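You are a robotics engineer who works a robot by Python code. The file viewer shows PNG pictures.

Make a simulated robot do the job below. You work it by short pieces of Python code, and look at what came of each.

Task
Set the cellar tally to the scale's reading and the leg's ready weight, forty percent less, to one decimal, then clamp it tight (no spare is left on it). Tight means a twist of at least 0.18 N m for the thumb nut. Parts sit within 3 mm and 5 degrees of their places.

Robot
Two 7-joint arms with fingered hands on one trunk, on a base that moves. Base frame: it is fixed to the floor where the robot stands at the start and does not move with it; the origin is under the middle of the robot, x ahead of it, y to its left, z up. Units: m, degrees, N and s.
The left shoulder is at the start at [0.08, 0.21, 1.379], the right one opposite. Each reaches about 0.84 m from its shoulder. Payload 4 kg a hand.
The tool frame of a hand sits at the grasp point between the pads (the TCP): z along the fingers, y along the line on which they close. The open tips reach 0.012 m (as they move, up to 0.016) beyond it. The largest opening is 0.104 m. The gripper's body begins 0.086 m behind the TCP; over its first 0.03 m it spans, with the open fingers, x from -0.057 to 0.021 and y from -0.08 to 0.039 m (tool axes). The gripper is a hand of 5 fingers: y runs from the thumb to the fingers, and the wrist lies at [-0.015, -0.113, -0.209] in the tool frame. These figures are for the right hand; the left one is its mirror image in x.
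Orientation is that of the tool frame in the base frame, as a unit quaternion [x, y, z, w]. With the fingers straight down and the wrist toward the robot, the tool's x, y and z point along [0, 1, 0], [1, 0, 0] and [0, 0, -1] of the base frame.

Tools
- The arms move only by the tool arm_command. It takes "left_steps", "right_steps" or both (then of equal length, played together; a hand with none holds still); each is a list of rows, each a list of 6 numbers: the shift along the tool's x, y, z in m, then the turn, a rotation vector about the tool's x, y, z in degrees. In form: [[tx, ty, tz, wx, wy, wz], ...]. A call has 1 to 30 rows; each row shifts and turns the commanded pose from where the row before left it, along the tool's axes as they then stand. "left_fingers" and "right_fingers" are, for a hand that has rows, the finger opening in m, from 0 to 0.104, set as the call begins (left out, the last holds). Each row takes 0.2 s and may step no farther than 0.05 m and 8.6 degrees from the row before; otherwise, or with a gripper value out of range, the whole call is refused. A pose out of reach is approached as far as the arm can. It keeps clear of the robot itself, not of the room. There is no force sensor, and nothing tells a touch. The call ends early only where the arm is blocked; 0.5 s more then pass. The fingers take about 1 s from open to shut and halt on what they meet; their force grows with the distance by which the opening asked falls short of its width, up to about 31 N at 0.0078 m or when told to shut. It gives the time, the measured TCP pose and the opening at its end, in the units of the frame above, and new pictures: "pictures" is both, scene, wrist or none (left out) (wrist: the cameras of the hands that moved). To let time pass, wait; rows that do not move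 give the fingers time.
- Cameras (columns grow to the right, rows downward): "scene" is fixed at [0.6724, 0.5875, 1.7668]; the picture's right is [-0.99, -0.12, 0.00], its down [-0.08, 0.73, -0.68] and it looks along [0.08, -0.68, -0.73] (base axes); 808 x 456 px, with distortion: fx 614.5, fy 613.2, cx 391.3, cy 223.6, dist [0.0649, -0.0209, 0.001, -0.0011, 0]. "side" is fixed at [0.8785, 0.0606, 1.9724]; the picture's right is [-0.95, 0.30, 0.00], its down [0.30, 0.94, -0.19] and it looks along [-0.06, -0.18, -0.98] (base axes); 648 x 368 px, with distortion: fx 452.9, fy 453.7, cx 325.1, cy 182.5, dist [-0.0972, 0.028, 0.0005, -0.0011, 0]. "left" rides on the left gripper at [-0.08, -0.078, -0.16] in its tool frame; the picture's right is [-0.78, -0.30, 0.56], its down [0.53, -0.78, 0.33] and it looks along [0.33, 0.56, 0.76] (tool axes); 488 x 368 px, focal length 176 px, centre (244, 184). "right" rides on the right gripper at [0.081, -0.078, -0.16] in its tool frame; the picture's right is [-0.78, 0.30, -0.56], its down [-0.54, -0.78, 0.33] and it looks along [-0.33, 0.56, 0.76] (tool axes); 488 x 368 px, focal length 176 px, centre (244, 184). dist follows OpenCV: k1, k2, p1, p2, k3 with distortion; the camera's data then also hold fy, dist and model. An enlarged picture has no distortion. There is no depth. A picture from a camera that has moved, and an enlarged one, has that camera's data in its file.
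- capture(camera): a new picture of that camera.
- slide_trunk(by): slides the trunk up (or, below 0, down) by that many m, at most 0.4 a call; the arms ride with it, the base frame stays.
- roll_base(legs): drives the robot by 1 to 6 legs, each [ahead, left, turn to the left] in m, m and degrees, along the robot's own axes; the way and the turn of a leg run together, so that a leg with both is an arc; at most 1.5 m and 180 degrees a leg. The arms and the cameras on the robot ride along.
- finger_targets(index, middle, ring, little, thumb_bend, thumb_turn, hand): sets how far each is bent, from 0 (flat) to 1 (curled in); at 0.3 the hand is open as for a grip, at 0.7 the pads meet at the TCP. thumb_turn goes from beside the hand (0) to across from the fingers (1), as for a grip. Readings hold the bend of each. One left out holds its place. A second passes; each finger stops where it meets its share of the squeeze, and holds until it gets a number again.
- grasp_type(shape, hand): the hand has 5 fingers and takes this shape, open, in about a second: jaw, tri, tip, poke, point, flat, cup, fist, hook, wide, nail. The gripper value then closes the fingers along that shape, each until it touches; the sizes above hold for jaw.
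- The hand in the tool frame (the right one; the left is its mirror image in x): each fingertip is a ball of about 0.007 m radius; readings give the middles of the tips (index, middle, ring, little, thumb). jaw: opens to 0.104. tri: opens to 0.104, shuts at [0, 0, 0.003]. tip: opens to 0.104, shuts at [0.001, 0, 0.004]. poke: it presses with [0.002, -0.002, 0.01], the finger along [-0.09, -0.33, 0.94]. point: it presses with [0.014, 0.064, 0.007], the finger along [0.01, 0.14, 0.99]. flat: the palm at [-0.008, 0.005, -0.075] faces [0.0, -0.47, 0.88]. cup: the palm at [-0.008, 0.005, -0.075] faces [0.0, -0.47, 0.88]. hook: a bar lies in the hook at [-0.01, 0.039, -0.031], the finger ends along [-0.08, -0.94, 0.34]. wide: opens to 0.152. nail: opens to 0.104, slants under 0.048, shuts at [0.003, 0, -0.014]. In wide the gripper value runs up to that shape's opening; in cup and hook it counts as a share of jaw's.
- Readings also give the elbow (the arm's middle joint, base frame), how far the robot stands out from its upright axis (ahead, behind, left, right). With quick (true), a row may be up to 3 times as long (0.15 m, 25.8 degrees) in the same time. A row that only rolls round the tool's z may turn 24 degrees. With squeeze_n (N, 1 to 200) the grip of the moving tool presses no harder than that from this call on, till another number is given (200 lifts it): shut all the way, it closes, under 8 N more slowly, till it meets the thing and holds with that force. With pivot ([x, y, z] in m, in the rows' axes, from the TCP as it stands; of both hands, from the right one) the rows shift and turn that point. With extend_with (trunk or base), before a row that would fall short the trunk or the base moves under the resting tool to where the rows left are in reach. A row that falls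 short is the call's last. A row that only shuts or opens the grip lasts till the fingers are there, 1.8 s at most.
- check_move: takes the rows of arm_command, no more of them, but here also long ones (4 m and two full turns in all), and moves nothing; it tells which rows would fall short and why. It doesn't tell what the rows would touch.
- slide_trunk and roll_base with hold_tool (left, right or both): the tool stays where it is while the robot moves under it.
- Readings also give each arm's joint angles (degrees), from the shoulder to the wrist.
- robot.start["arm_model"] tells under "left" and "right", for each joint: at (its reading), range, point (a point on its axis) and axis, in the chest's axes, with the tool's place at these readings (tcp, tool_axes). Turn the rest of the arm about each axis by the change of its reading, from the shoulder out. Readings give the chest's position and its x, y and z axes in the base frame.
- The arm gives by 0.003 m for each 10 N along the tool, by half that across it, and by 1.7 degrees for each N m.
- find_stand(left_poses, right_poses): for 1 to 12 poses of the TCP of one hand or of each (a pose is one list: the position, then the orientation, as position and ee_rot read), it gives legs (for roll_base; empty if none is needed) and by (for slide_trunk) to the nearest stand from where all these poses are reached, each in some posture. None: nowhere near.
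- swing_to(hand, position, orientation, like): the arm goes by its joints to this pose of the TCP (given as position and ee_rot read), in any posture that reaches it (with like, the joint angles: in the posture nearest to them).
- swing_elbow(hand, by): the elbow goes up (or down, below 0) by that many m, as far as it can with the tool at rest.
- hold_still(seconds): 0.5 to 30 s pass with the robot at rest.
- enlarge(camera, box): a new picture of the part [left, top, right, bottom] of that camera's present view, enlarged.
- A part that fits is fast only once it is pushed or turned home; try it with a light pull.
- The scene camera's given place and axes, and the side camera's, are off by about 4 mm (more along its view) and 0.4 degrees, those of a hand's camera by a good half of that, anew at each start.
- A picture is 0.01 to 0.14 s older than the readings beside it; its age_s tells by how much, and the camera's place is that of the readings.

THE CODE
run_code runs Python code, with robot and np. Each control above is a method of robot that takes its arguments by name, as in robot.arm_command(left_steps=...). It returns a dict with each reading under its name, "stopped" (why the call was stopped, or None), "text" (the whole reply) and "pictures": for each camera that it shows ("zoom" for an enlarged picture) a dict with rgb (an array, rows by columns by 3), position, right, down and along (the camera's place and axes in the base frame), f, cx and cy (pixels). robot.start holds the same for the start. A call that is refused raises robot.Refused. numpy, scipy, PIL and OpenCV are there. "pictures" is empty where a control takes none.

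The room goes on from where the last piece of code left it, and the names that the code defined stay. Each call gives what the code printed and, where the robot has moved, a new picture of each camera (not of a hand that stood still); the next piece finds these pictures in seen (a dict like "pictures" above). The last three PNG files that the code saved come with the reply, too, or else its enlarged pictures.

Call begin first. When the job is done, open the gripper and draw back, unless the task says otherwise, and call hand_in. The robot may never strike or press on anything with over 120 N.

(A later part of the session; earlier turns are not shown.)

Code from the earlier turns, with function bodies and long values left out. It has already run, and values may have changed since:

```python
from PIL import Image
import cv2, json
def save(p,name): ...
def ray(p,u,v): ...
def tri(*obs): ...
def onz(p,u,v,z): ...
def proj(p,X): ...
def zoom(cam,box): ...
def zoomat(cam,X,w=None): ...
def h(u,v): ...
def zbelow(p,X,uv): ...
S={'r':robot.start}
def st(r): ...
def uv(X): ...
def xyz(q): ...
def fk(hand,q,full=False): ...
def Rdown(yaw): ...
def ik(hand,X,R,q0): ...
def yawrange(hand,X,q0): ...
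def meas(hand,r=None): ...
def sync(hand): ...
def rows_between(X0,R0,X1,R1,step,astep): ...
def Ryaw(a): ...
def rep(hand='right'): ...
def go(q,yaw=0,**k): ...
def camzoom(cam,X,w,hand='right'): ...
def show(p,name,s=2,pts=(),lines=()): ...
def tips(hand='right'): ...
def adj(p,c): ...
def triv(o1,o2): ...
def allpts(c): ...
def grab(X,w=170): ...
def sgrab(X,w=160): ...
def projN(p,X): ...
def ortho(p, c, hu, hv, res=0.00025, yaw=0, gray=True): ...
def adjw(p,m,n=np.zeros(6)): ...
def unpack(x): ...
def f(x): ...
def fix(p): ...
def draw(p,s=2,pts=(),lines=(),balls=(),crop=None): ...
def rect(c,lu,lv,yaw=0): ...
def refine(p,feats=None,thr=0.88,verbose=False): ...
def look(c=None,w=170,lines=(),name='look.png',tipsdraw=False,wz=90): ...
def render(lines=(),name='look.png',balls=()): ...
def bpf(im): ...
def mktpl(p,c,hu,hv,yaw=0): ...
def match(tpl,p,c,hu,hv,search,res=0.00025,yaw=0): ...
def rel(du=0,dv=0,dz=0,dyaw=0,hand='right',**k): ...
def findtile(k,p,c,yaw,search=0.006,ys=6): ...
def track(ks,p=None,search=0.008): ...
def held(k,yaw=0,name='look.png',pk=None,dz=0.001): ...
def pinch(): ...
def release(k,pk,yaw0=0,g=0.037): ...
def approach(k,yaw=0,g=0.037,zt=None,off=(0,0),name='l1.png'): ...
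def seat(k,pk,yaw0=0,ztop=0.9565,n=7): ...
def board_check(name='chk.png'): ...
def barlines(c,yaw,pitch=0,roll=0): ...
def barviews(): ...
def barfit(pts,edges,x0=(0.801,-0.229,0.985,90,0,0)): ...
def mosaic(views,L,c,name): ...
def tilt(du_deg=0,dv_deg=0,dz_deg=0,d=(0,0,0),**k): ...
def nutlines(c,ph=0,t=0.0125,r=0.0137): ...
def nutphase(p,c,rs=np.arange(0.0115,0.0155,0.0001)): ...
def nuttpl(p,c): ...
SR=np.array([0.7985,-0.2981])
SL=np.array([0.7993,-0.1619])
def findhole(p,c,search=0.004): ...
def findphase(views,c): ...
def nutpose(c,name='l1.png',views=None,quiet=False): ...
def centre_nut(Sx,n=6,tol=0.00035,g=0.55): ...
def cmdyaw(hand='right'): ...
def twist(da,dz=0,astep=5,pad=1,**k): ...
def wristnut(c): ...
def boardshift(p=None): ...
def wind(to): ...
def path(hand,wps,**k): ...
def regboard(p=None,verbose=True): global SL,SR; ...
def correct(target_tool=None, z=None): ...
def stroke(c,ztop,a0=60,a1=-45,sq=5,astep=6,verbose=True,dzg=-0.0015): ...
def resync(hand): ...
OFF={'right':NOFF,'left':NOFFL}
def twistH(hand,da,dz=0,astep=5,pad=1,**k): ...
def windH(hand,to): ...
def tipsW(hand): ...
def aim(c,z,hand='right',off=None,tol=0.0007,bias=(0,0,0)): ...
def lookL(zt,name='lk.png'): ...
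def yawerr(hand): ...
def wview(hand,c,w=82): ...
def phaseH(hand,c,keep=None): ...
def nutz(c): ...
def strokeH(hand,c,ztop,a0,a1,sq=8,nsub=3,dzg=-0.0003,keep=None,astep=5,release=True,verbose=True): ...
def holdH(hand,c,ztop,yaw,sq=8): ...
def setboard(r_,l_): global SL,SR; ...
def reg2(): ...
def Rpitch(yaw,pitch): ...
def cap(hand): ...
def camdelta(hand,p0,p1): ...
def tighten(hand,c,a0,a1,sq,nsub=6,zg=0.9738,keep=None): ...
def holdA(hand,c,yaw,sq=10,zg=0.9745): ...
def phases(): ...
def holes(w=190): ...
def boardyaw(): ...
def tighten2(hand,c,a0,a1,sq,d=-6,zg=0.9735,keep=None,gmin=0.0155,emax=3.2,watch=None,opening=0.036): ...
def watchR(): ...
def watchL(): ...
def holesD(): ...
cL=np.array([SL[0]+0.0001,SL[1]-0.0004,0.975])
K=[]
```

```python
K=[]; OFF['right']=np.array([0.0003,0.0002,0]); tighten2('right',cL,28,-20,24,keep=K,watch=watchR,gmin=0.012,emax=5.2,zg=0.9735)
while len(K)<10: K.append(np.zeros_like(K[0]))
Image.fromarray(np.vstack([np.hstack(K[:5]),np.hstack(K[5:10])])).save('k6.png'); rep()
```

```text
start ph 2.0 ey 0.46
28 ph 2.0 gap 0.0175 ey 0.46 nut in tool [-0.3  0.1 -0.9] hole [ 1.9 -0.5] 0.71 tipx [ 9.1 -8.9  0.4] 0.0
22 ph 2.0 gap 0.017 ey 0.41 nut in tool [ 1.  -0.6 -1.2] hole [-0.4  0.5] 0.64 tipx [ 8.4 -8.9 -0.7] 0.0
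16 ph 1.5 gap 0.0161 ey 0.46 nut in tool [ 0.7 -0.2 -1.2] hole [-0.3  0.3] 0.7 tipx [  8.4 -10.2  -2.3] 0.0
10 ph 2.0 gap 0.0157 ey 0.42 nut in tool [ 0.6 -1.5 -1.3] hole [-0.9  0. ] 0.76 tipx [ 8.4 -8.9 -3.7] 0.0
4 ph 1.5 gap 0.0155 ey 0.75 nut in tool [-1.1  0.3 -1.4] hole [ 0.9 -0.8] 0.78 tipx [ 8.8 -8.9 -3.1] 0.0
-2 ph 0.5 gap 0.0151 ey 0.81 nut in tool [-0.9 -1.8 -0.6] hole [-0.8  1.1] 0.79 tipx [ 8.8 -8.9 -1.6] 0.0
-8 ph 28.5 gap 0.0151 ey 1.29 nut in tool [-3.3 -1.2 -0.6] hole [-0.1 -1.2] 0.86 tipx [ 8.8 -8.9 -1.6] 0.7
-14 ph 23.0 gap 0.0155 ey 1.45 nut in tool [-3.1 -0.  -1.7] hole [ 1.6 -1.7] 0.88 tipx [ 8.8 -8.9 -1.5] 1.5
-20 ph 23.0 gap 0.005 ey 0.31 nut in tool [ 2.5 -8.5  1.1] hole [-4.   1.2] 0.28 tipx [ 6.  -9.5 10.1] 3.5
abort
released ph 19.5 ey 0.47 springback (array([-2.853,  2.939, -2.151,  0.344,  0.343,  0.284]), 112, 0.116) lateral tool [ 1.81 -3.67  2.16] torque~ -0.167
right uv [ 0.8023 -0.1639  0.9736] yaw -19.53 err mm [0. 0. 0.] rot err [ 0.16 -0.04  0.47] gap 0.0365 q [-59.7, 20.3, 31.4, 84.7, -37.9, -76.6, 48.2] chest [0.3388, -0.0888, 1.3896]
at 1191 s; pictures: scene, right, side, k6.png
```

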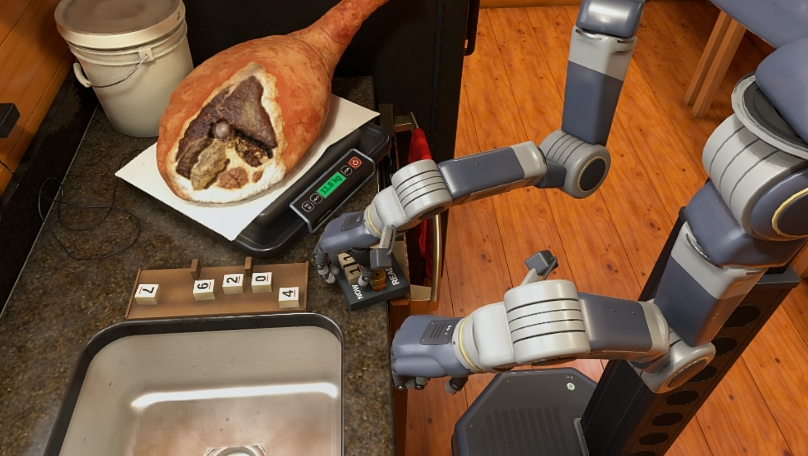

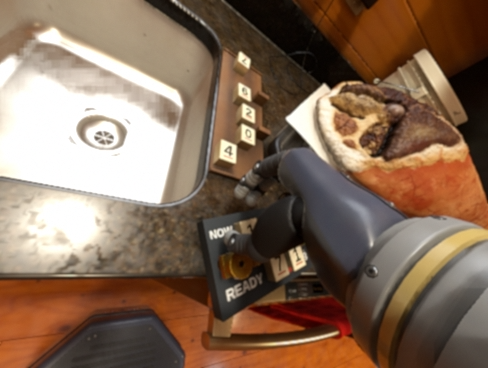

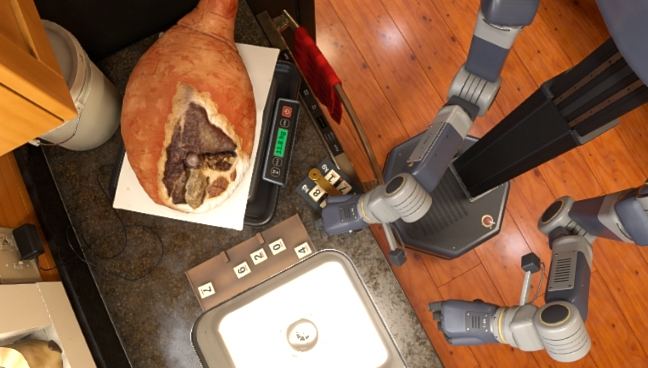

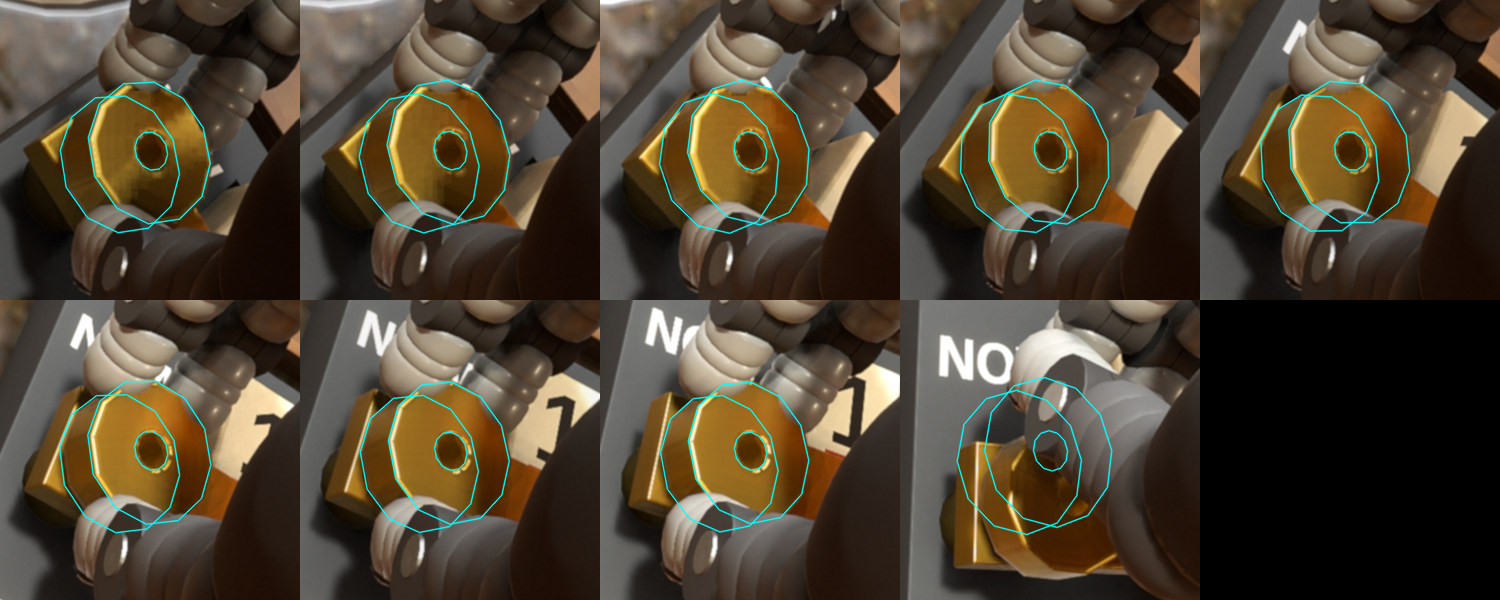

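```python
S['r']=robot.hold_still(seconds=0.5); rep(); X,R=meas('right'); print([uv(X+R@np.array(t)).round(4) for t in S['r']['right_fingertips']])
pr=fix(grab([0.765,-0.19,0.96],170)); ps=fix(sgrab([0.775,-0.21,0.95],170)); pd=fix(camzoom('side',xyz([0.78,-0.235,0.95]),150))
Image.fromarray(draw(pr,2)).save('a.png'); Image.fromarray(draw(ps,2)).save('b.png'); Image.fromarray(draw(pd,2)).save('c.png')
print(findhole(pd,np.r_[SR,0.975],0.012)); print(findhole(pr,np.array([0.758,-0.168,0.975]),0.012))
```

```text
right uv [ 0.8023 -0.1637  0.9738] yaw -19.53 err mm [0.  0.2 0.2] rot err [ 0.16 -0.04  0.47] gap 0.0365 q [-59.8, 20.3, 31.4, 84.7, -37.9, -76.6, 48.2] chest [0.3388, -0.0887, 1.3896]
[array([ 0.8284, -0.1643,  0.9688]), array([ 0.8229, -0.1812,  0.9691]), array([ 0.7878, -0.1855,  1.0283]), array([ 0.7817, -0.1947,  1.0355]), array([ 0.7771, -0.1558,  0.9707])]
(array([ 0.7972, -0.2959,  0.975 ]), 0.890412449836731)
(array([ 0.7522, -0.1689,  0.975 ]), 0.9210084080696106)
at 1191 s; pictures: scene, side, a.png, b.png, c.png
```

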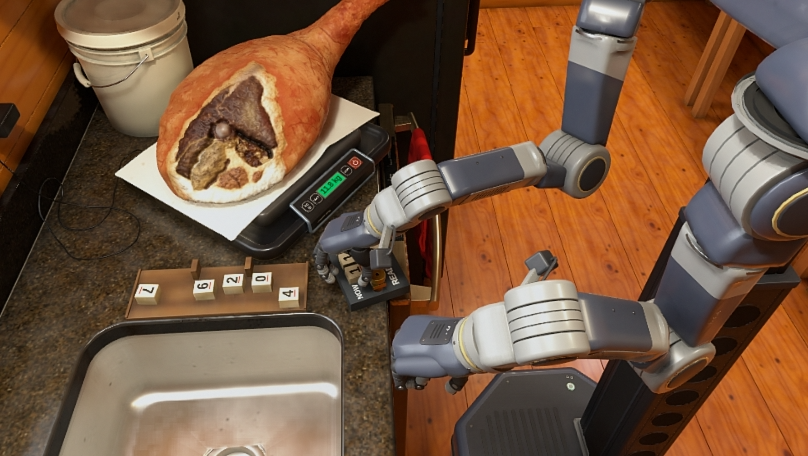

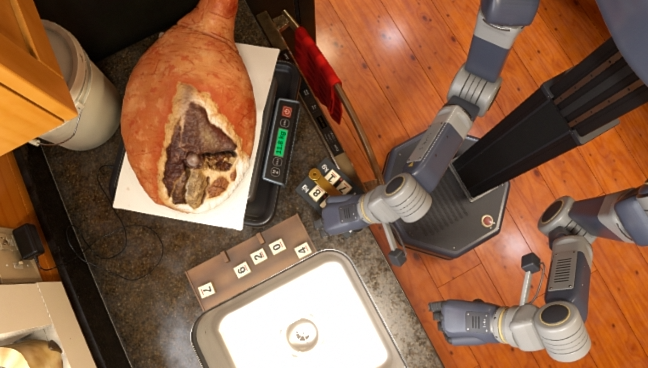

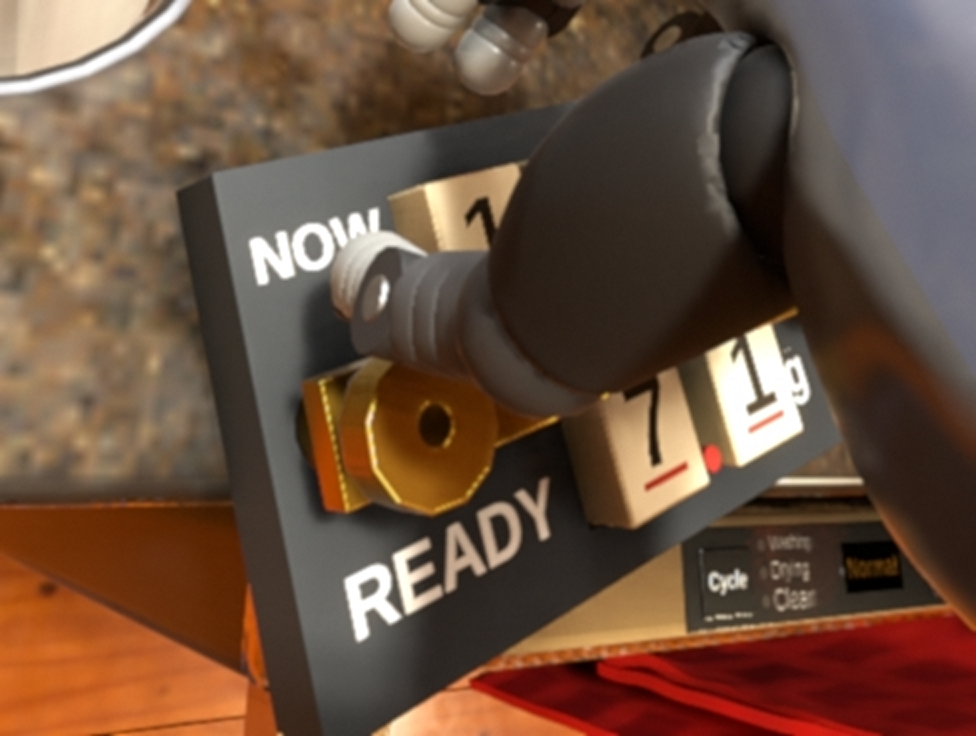

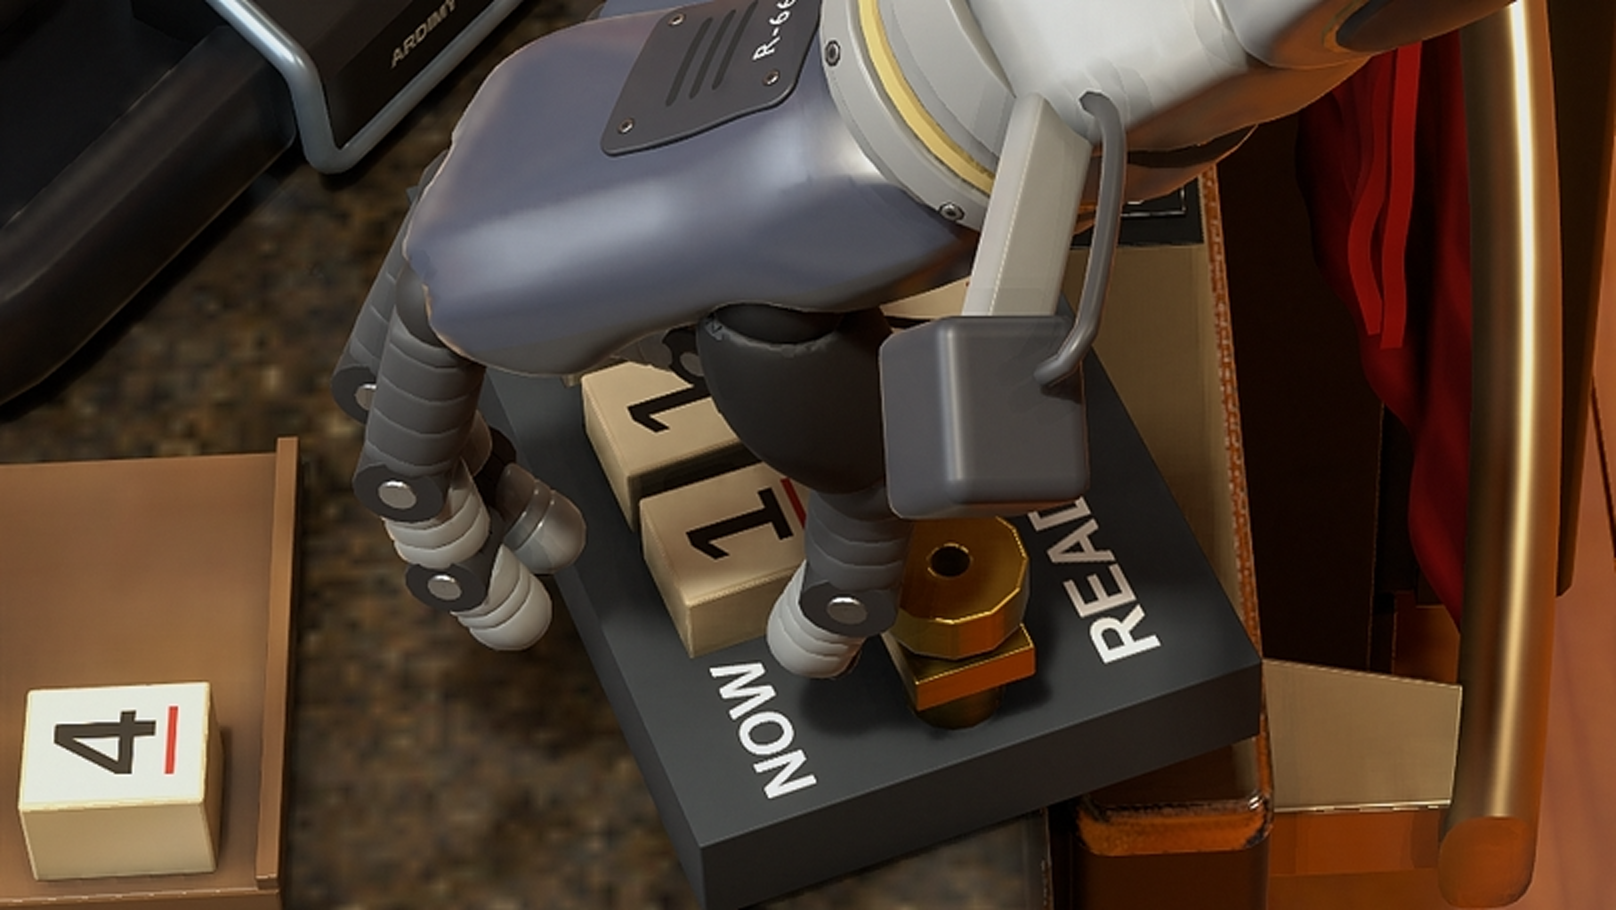

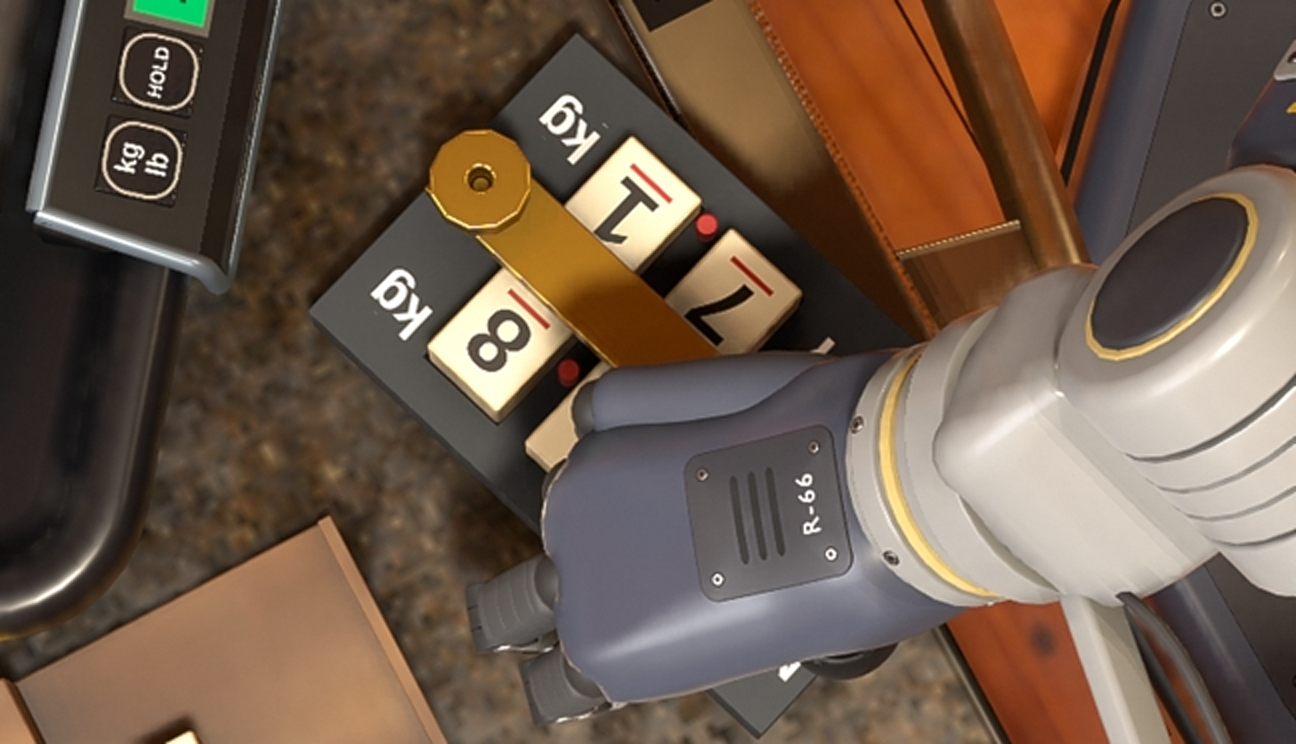

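```python
resync('right'); rel(du=0.008,dz=0.004,step=0.004); rel(du=0.002,dz=0.034,step=0.008,pad=1); resync('right')
setboard(np.array([0.7971,-0.2957]),np.array([0.7522,-0.1685]))
go([0.79,-0.25,1.05],10,pad=1); p=holes(); print(S['byaw']); phases(); Image.fromarray(draw(p,2)).save('b.png')
cL=np.array([SL[0]+0.0001,SL[1]-0.0004,0.975]); OFF['right']=np.array([0.0003,-0.0003,0])
go([cL[0],cL[1],1.005],22,pad=2); aim(cL,0.988); c2,ph,s2=phaseH('right',cL); print(c2,ph,s2); rep()
pr=fix(grab(cL,130)); X,R=meas('right'); b=[(X+R@np.array(t),0.006) for t in np.array(S['r']['right_fingertips'])[[0,1,4]]]
Image.fromarray(draw(pr,2,balls=b,lines=nutlines(cL,ph+15,0.0105,0.0134))).save('a.png')
```

```text
R [ 0.7973 -0.2961] 0.64 L [ 0.7533 -0.1674] 0.97 d 0.1361
19.22064047996158
[(array([ 0.7973, -0.2961,  0.975 ]), 0.64, 5.0, 15.8), (array([ 0.7533, -0.1673,  0.975 ]), 0.97, 14.5, 25.3)]
[ 0.7551 -0.1682  0.975 ] 15.0 0.9119766354560852
right uv [ 0.7545 -0.1681  0.988 ] yaw 22.06 err mm [0. 0. 0.] rot err [0.07 0.09 0.06] gap 0.0365 q [-52.8, 6.0, 28.1, 102.1, -4.4, -70.5, 2.5] chest [0.3387, -0.089, 1.3896]
at 1198 s; pictures: scene, right, side, b.png, a.png
```

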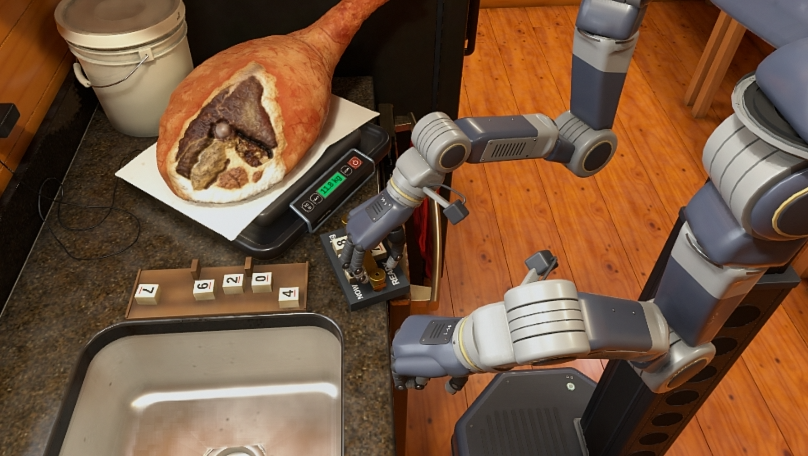

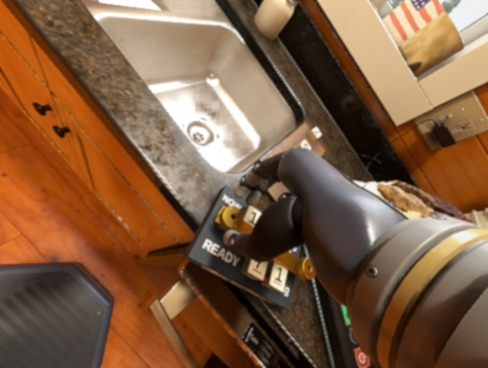

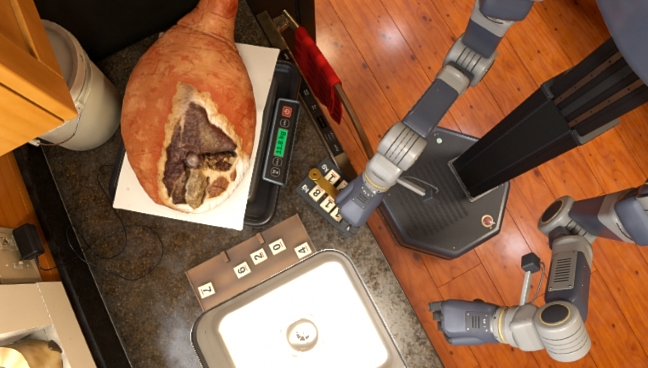

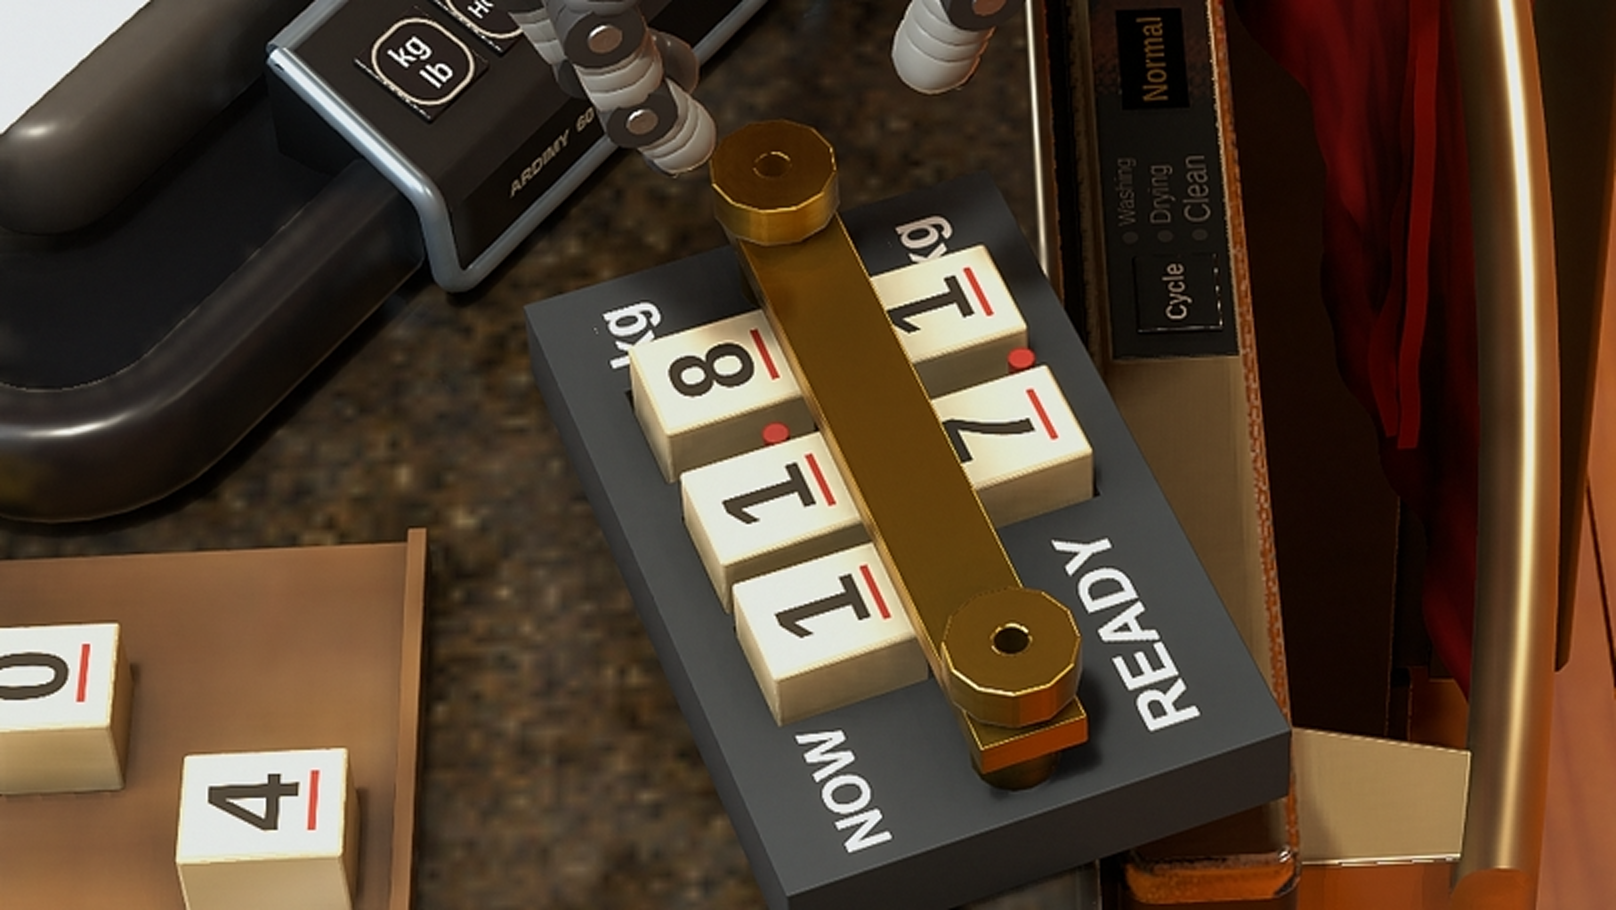

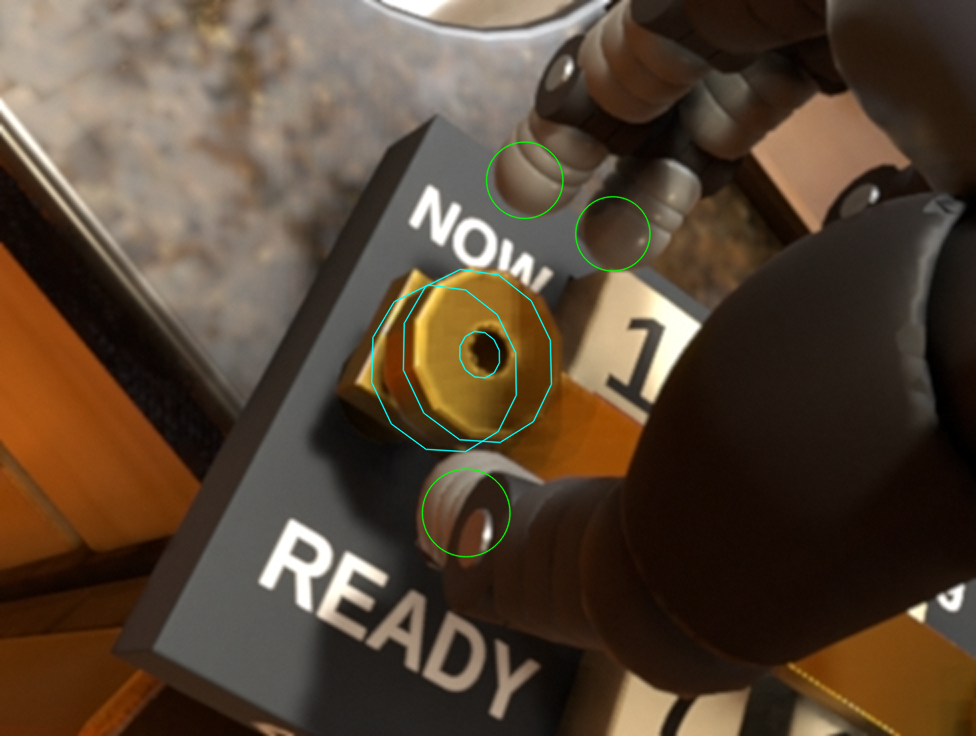

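```python
cc=cL+[0.0008,-0.0004,0]; aim(cc,0.9738); c2,ph,s2=phaseH('right',cL); aim(c2 if s2>0.6 else cc,0.9738,tol=0.0008)
rel(fingers=0.0,squeeze=14,pad=5); print(S['r']['right_finger_gap'],np.array(S['r']['right_fingertips'])[[0,1,4]].tolist())
def holesE():
    p=fix(camzoom('side',xyz([0.80,-0.235,0.95]),150)); r_,s1=findhole(p,np.r_[SR,0.975],0.006)
    X,R=meas('right'); c=uv(X+R@OFF['right']); c[2]=0.975; l_,ph,s2=phaseH('right',c); e=R.T@xyz(l_-c)*1000
    print('R',r_[:2],round(s1,2),'L',l_[:2],round(s2,2),'d',round(np.linalg.norm(r_-l_),4),'in tool',e.round(1),'gap',S['r']['right_finger_gap'],'yaw',round(cmdyaw(),1))
    if abs(np.linalg.norm(r_-l_)-0.136)<0.003 and min(s1,s2)>0.45: setboard(r_[:2]+[-0.0001,0.0002],l_[:2]+[-0.0001,0.0004])
    return e
ok=True
for i in range(10):
    d=np.array([0.7992,-0.1622])-SL; n=np.linalg.norm(d)
    if n<0.002 or d[0]<0.001: break
    ax=(SL-SR)/np.linalg.norm(SL-SR); t=np.array([ax[1],-ax[0]]); s_=min(0.0065,n); dd=0.6*t+0.4*d/n; dd=dd/np.linalg.norm(dd)*s_
    rel(du=dd[0],dv=dd[1],dyaw=-np.degrees(s_/0.136)*1.05,step=0.002,pad=1); resync('right'); e=holesE()
    if S['r']['right_finger_gap']<0.014 or abs(e[0])>3.5: ok=False; print('stop'); break
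rep()
```

```text
0.0193 [[0.0082, 0.0146, 0.0044], [-0.0095, 0.0163, 0.0042], [-0.0001, -0.0184, 0.0027]]
R [ 0.7973 -0.296 ] 0.89 L [ 0.7585 -0.1672] 0.89 d 0.1345 in tool [-2.  -0.8 -0. ] gap 0.0188 yaw 19.1
R [ 0.7976 -0.2965] 0.88 L [ 0.7622 -0.1644] 0.69 d 0.1368 in tool [ 0.2 -2.  -0. ] gap 0.0188 yaw 16.2
R [ 0.7978 -0.2962] 0.88 L [ 0.7696 -0.1642] 0.69 d 0.135 in tool [-2.2 -2.9  0. ] gap 0.0192 yaw 13.4
R [ 0.798  -0.2962] 0.88 L [ 0.7752 -0.1614] 0.89 d 0.1368 in tool [ 0.1 -0.6  0. ] gap 0.0197 yaw 10.5
R [ 0.7981 -0.2962] 0.89 L [ 0.7845 -0.162 ] 0.91 d 0.1349 in tool [-1.8  0.1 -0. ] gap 0.0198 yaw 7.6
R [ 0.7983 -0.2966] 0.89 L [ 0.7903 -0.162 ] 0.79 d 0.1348 in tool [-2.6 -0.   0. ] gap 0.0198 yaw 4.7
R [ 0.7983 -0.2965] 0.88 L [ 0.796  -0.1591] 0.83 d 0.1374 in tool [2.2 0.1 0. ] gap 0.0198 yaw 1.9
R [ 0.7983 -0.2969] 0.87 L [ 0.8007 -0.1623] 0.88 d 0.1346 in tool [-1.2 -1.2  0. ] gap 0.0198 yaw -0.1
right uv [ 0.8022 -0.1614  0.9738] yaw 0.51 err mm [0. 0. 0.] rot err [0.   0.   0.57] gap 0.0198 q [-57.0, 16.1, 32.0, 89.6, -23.7, -69.2, 25.0] chest [0.3376, -0.0881, 1.3885]
at 1211 s; pictures: scene, right, side, 2152_zoom.png, 2154_zoom.png, 2156_zoom.png
```

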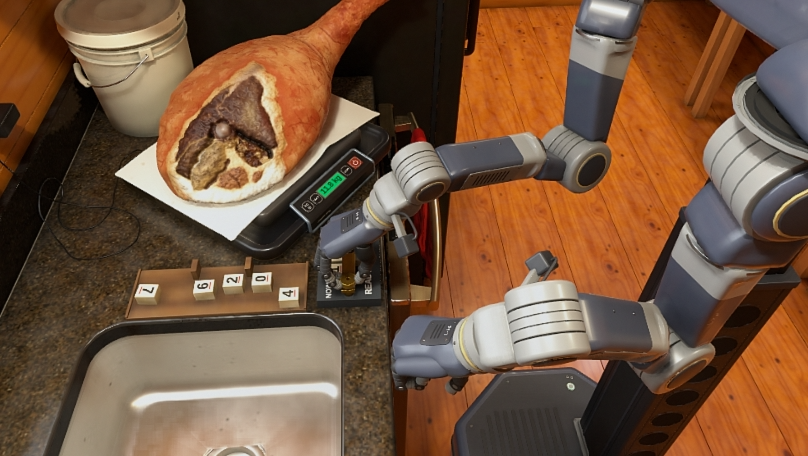

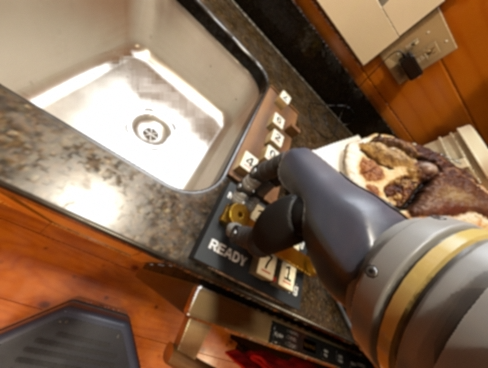

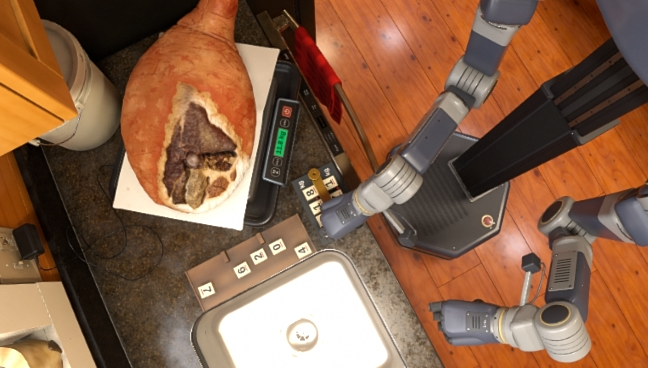

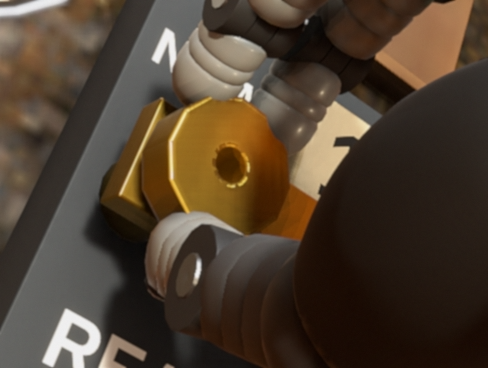

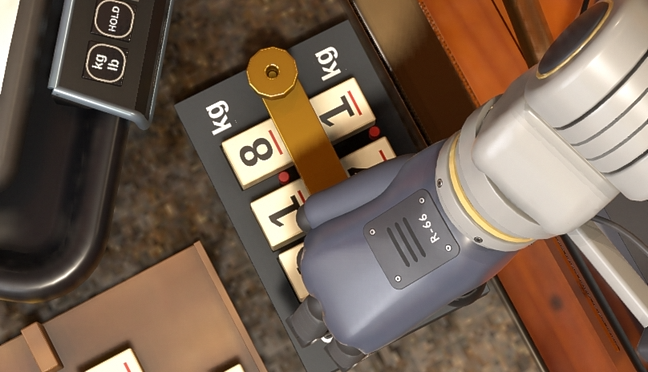

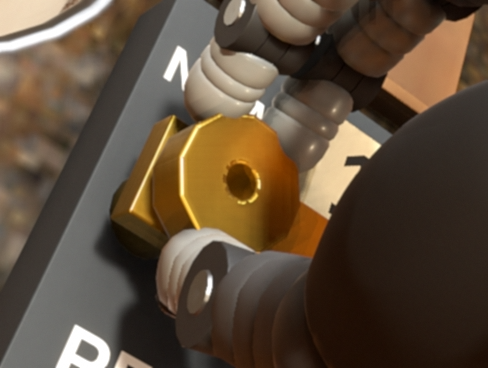

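```python
S['r']=robot.arm_command(right_steps=[[0]*6]*4,right_fingers=0.038); resync('right'); rel(dz=0.035,step=0.008,pad=1); resync('right')
go([0.70,-0.30,1.04],0,pad=2); p=holes(); print(S['byaw']); phases(); Image.fromarray(draw(p,2)).save('b.png')
wp=[(xyz([0.70,-0.33,1.03]),Rpitch(0,20)),(xyz([0.70,-0.33,0.985]),Rpitch(0,46))]
path('right',wp,step=0.02,astep=5,pad=2)
pa=fix(grab([0.80,-0.23,0.955],160)); Image.fromarray(draw(pa,3)).save('low.png')
pd=fix(camzoom('side',xyz([0.83,-0.28,0.95]),230)); Image.fromarray(draw(pd,2)).save('c.png')
```

```text
R [ 0.7985 -0.297 ] 0.77 L [ 0.8012 -0.161 ] 0.93 d 0.136
-0.8176210139121601
[(array([ 0.7984, -0.297 ,  0.975 ]), 0.81, 15.0, 15.8), (array([ 0.8011, -0.1609,  0.975 ]), 0.93, 25.0, 25.8)]
at 1219 s; pictures: scene, right, side, b.png, low.png, c.png
```

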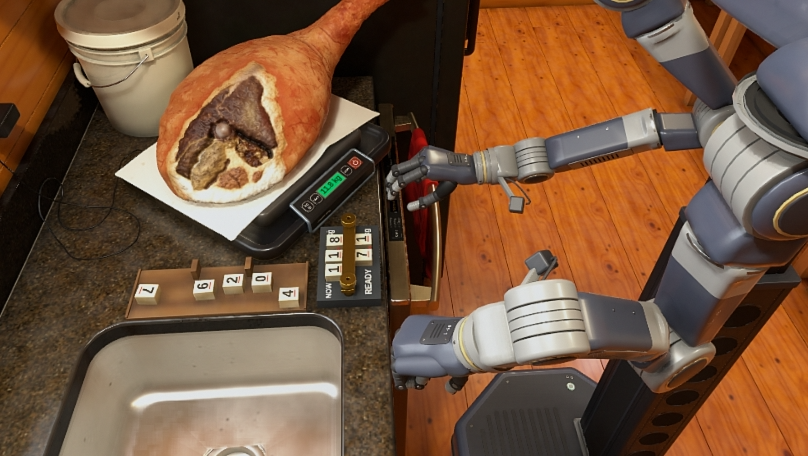

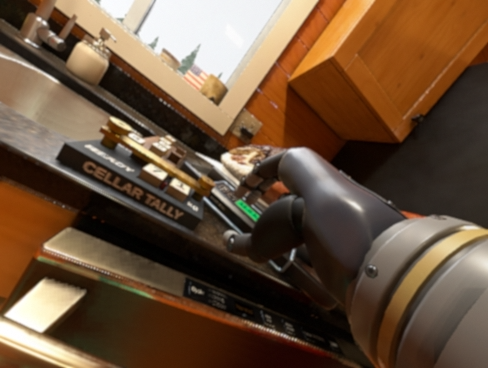

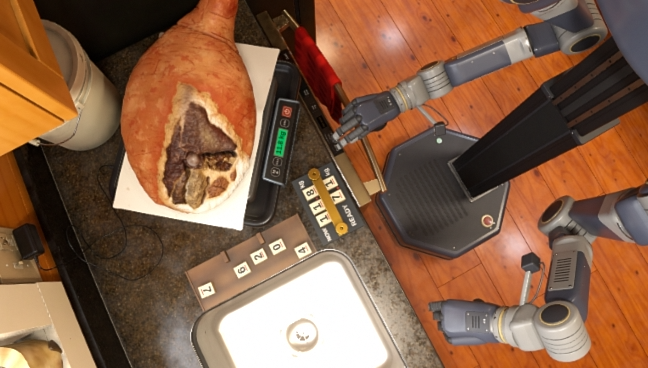

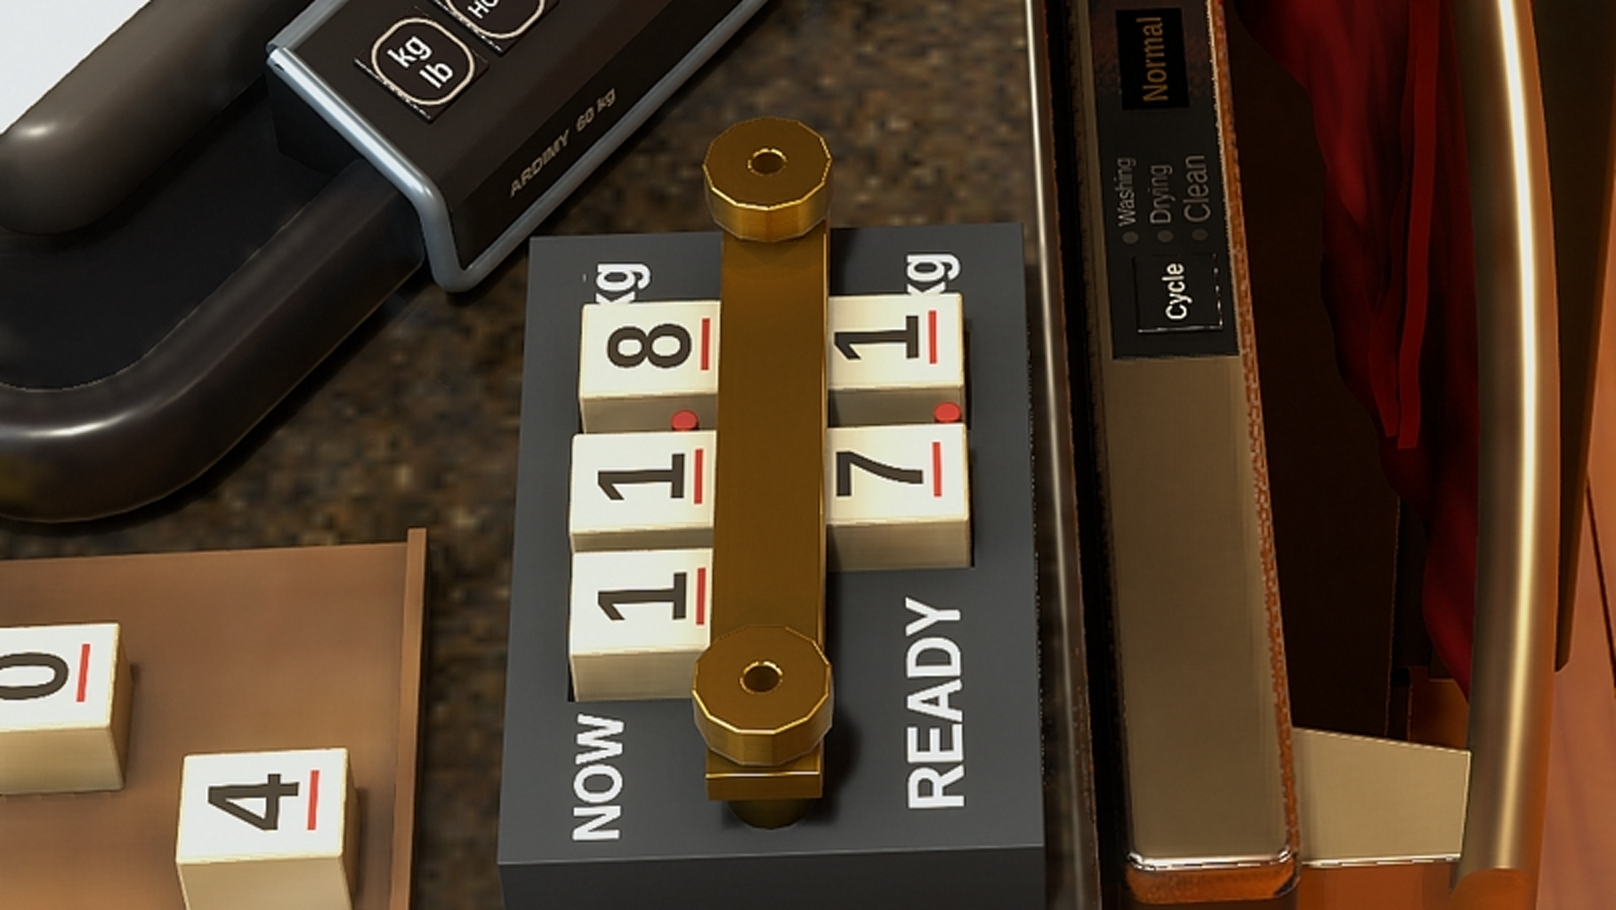

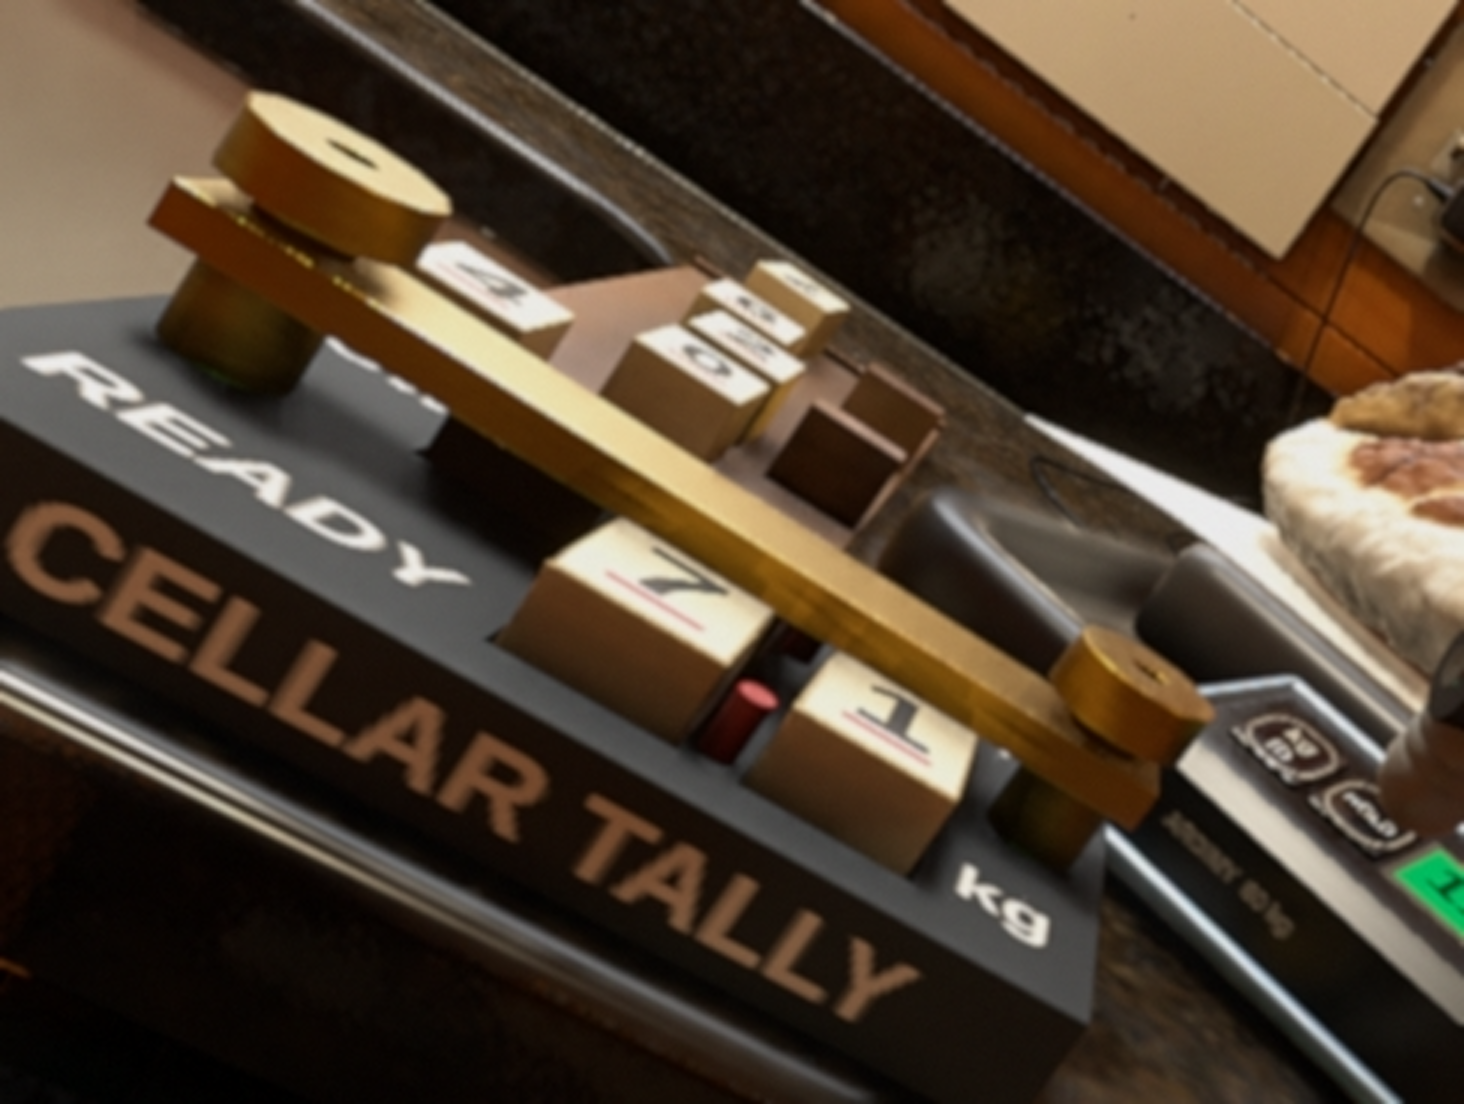

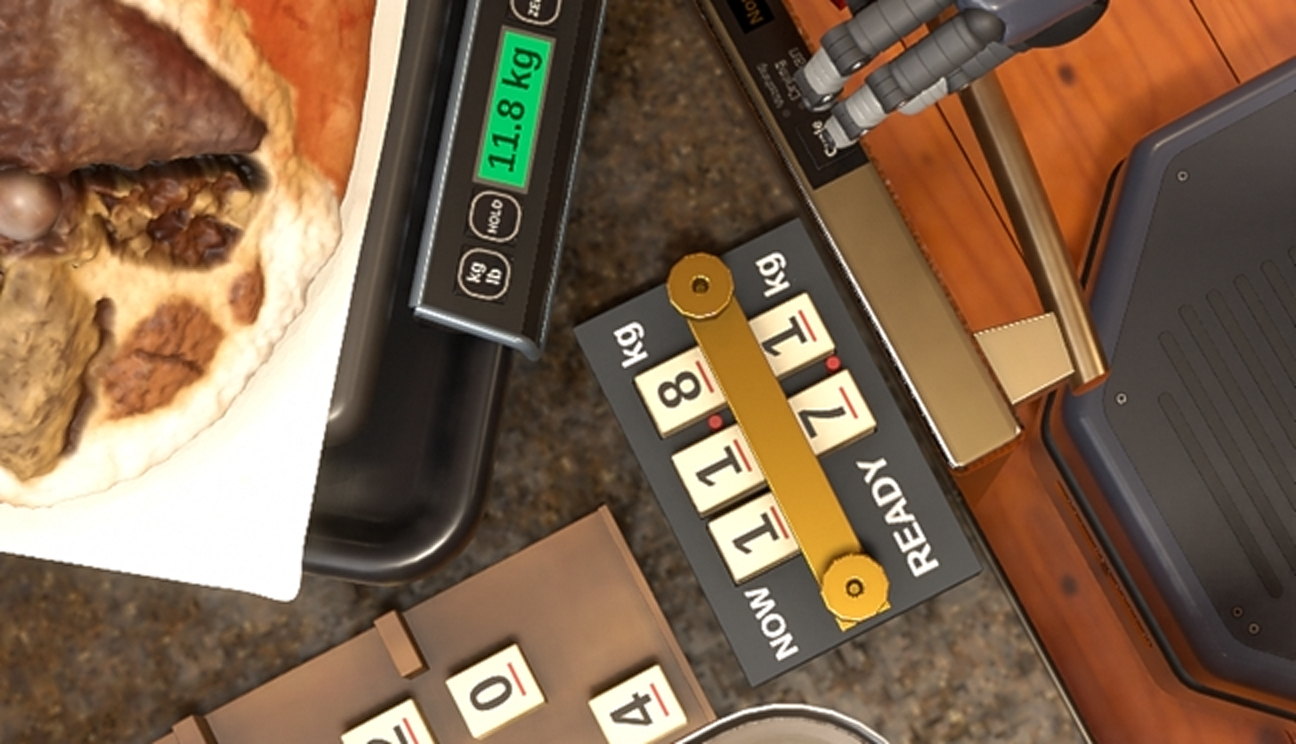

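```python
path('right',[(xyz([0.69,-0.33,1.04]),Rpitch(0,20)),(xyz([0.67,-0.38,1.10]),Ryaw(0))],step=0.03,astep=6,pad=1)
path('left',[(xyz([0.66,0.14,1.11]),Ryaw(-10))],step=0.03,pad=1)
S['r']=robot.arm_command(right_steps=[[0]*6]*4,left_steps=[[0]*6]*4,right_fingers=0.09,left_fingers=0.09)
st(robot.roll_base(legs=[[-0.10,0,0]])); S['r']=robot.hold_still(seconds=3); sync('right'); sync('left'); rep(); rep('left')
p=holes(); phases()
pd=fix(camzoom('side',xyz([0.80,-0.23,0.95]),140)); cb=np.r_[(SR+SL)/2,0.9535]
im=ortho(pd,cb,0.06,0.09,res=0.0001,gray=False).astype(np.uint8); ang=np.degrees(np.arctan2(*(SL-SR)))
M=cv2.getRotationMatrix2D((im.shape[1]/2,im.shape[0]/2),ang,1); im=cv2.warpAffine(im,M,im.shape[1::-1]).copy()
for y in range(0,im.shape[0],100): cv2.line(im,(0,y),(im.shape[1],y),(0,255,255),1)
for x in range(0,im.shape[1],100): cv2.line(im,(x,0),(x,im.shape[0]),(0,255,255),1)
Image.fromarray(im).save('o.png')
Image.fromarray(np.vstack([robot.start['pictures']['scene']['rgb'],robot.capture(camera='scene')['pictures']['scene']['rgb']])).save('cmp.png')
```

```text
right uv [ 0.5709 -0.3817  1.0984] yaw 0.51 err mm [0. 0. 0.] rot err [0. 0. 0.] gap 0.0908 q [-39.6, -7.7, 51.8, 136.9, 12.3, -94.9, -4.6] chest [0.239, -0.1084, 1.3884]
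left uv [0.5585 0.1373 1.1101] yaw -10.12 err mm [0. 0. 0.] rot err [0. 0. 0.] gap 0.0912 q [6.9, 3.7, 28.5, 133.1, 25.3, -107.3, -32.5] chest [0.239, -0.1084, 1.3884]
R [ 0.7985 -0.297 ] 0.77 L [ 0.8012 -0.161 ] 0.93 d 0.136
[(array([ 0.7984, -0.297 ,  0.975 ]), 0.81, 15.0, 15.8), (array([ 0.8011, -0.1609,  0.975 ]), 0.93, 25.0, 25.8)]
at 1229 s; pictures: scene, right, left, side, o.png, cmp.png
```

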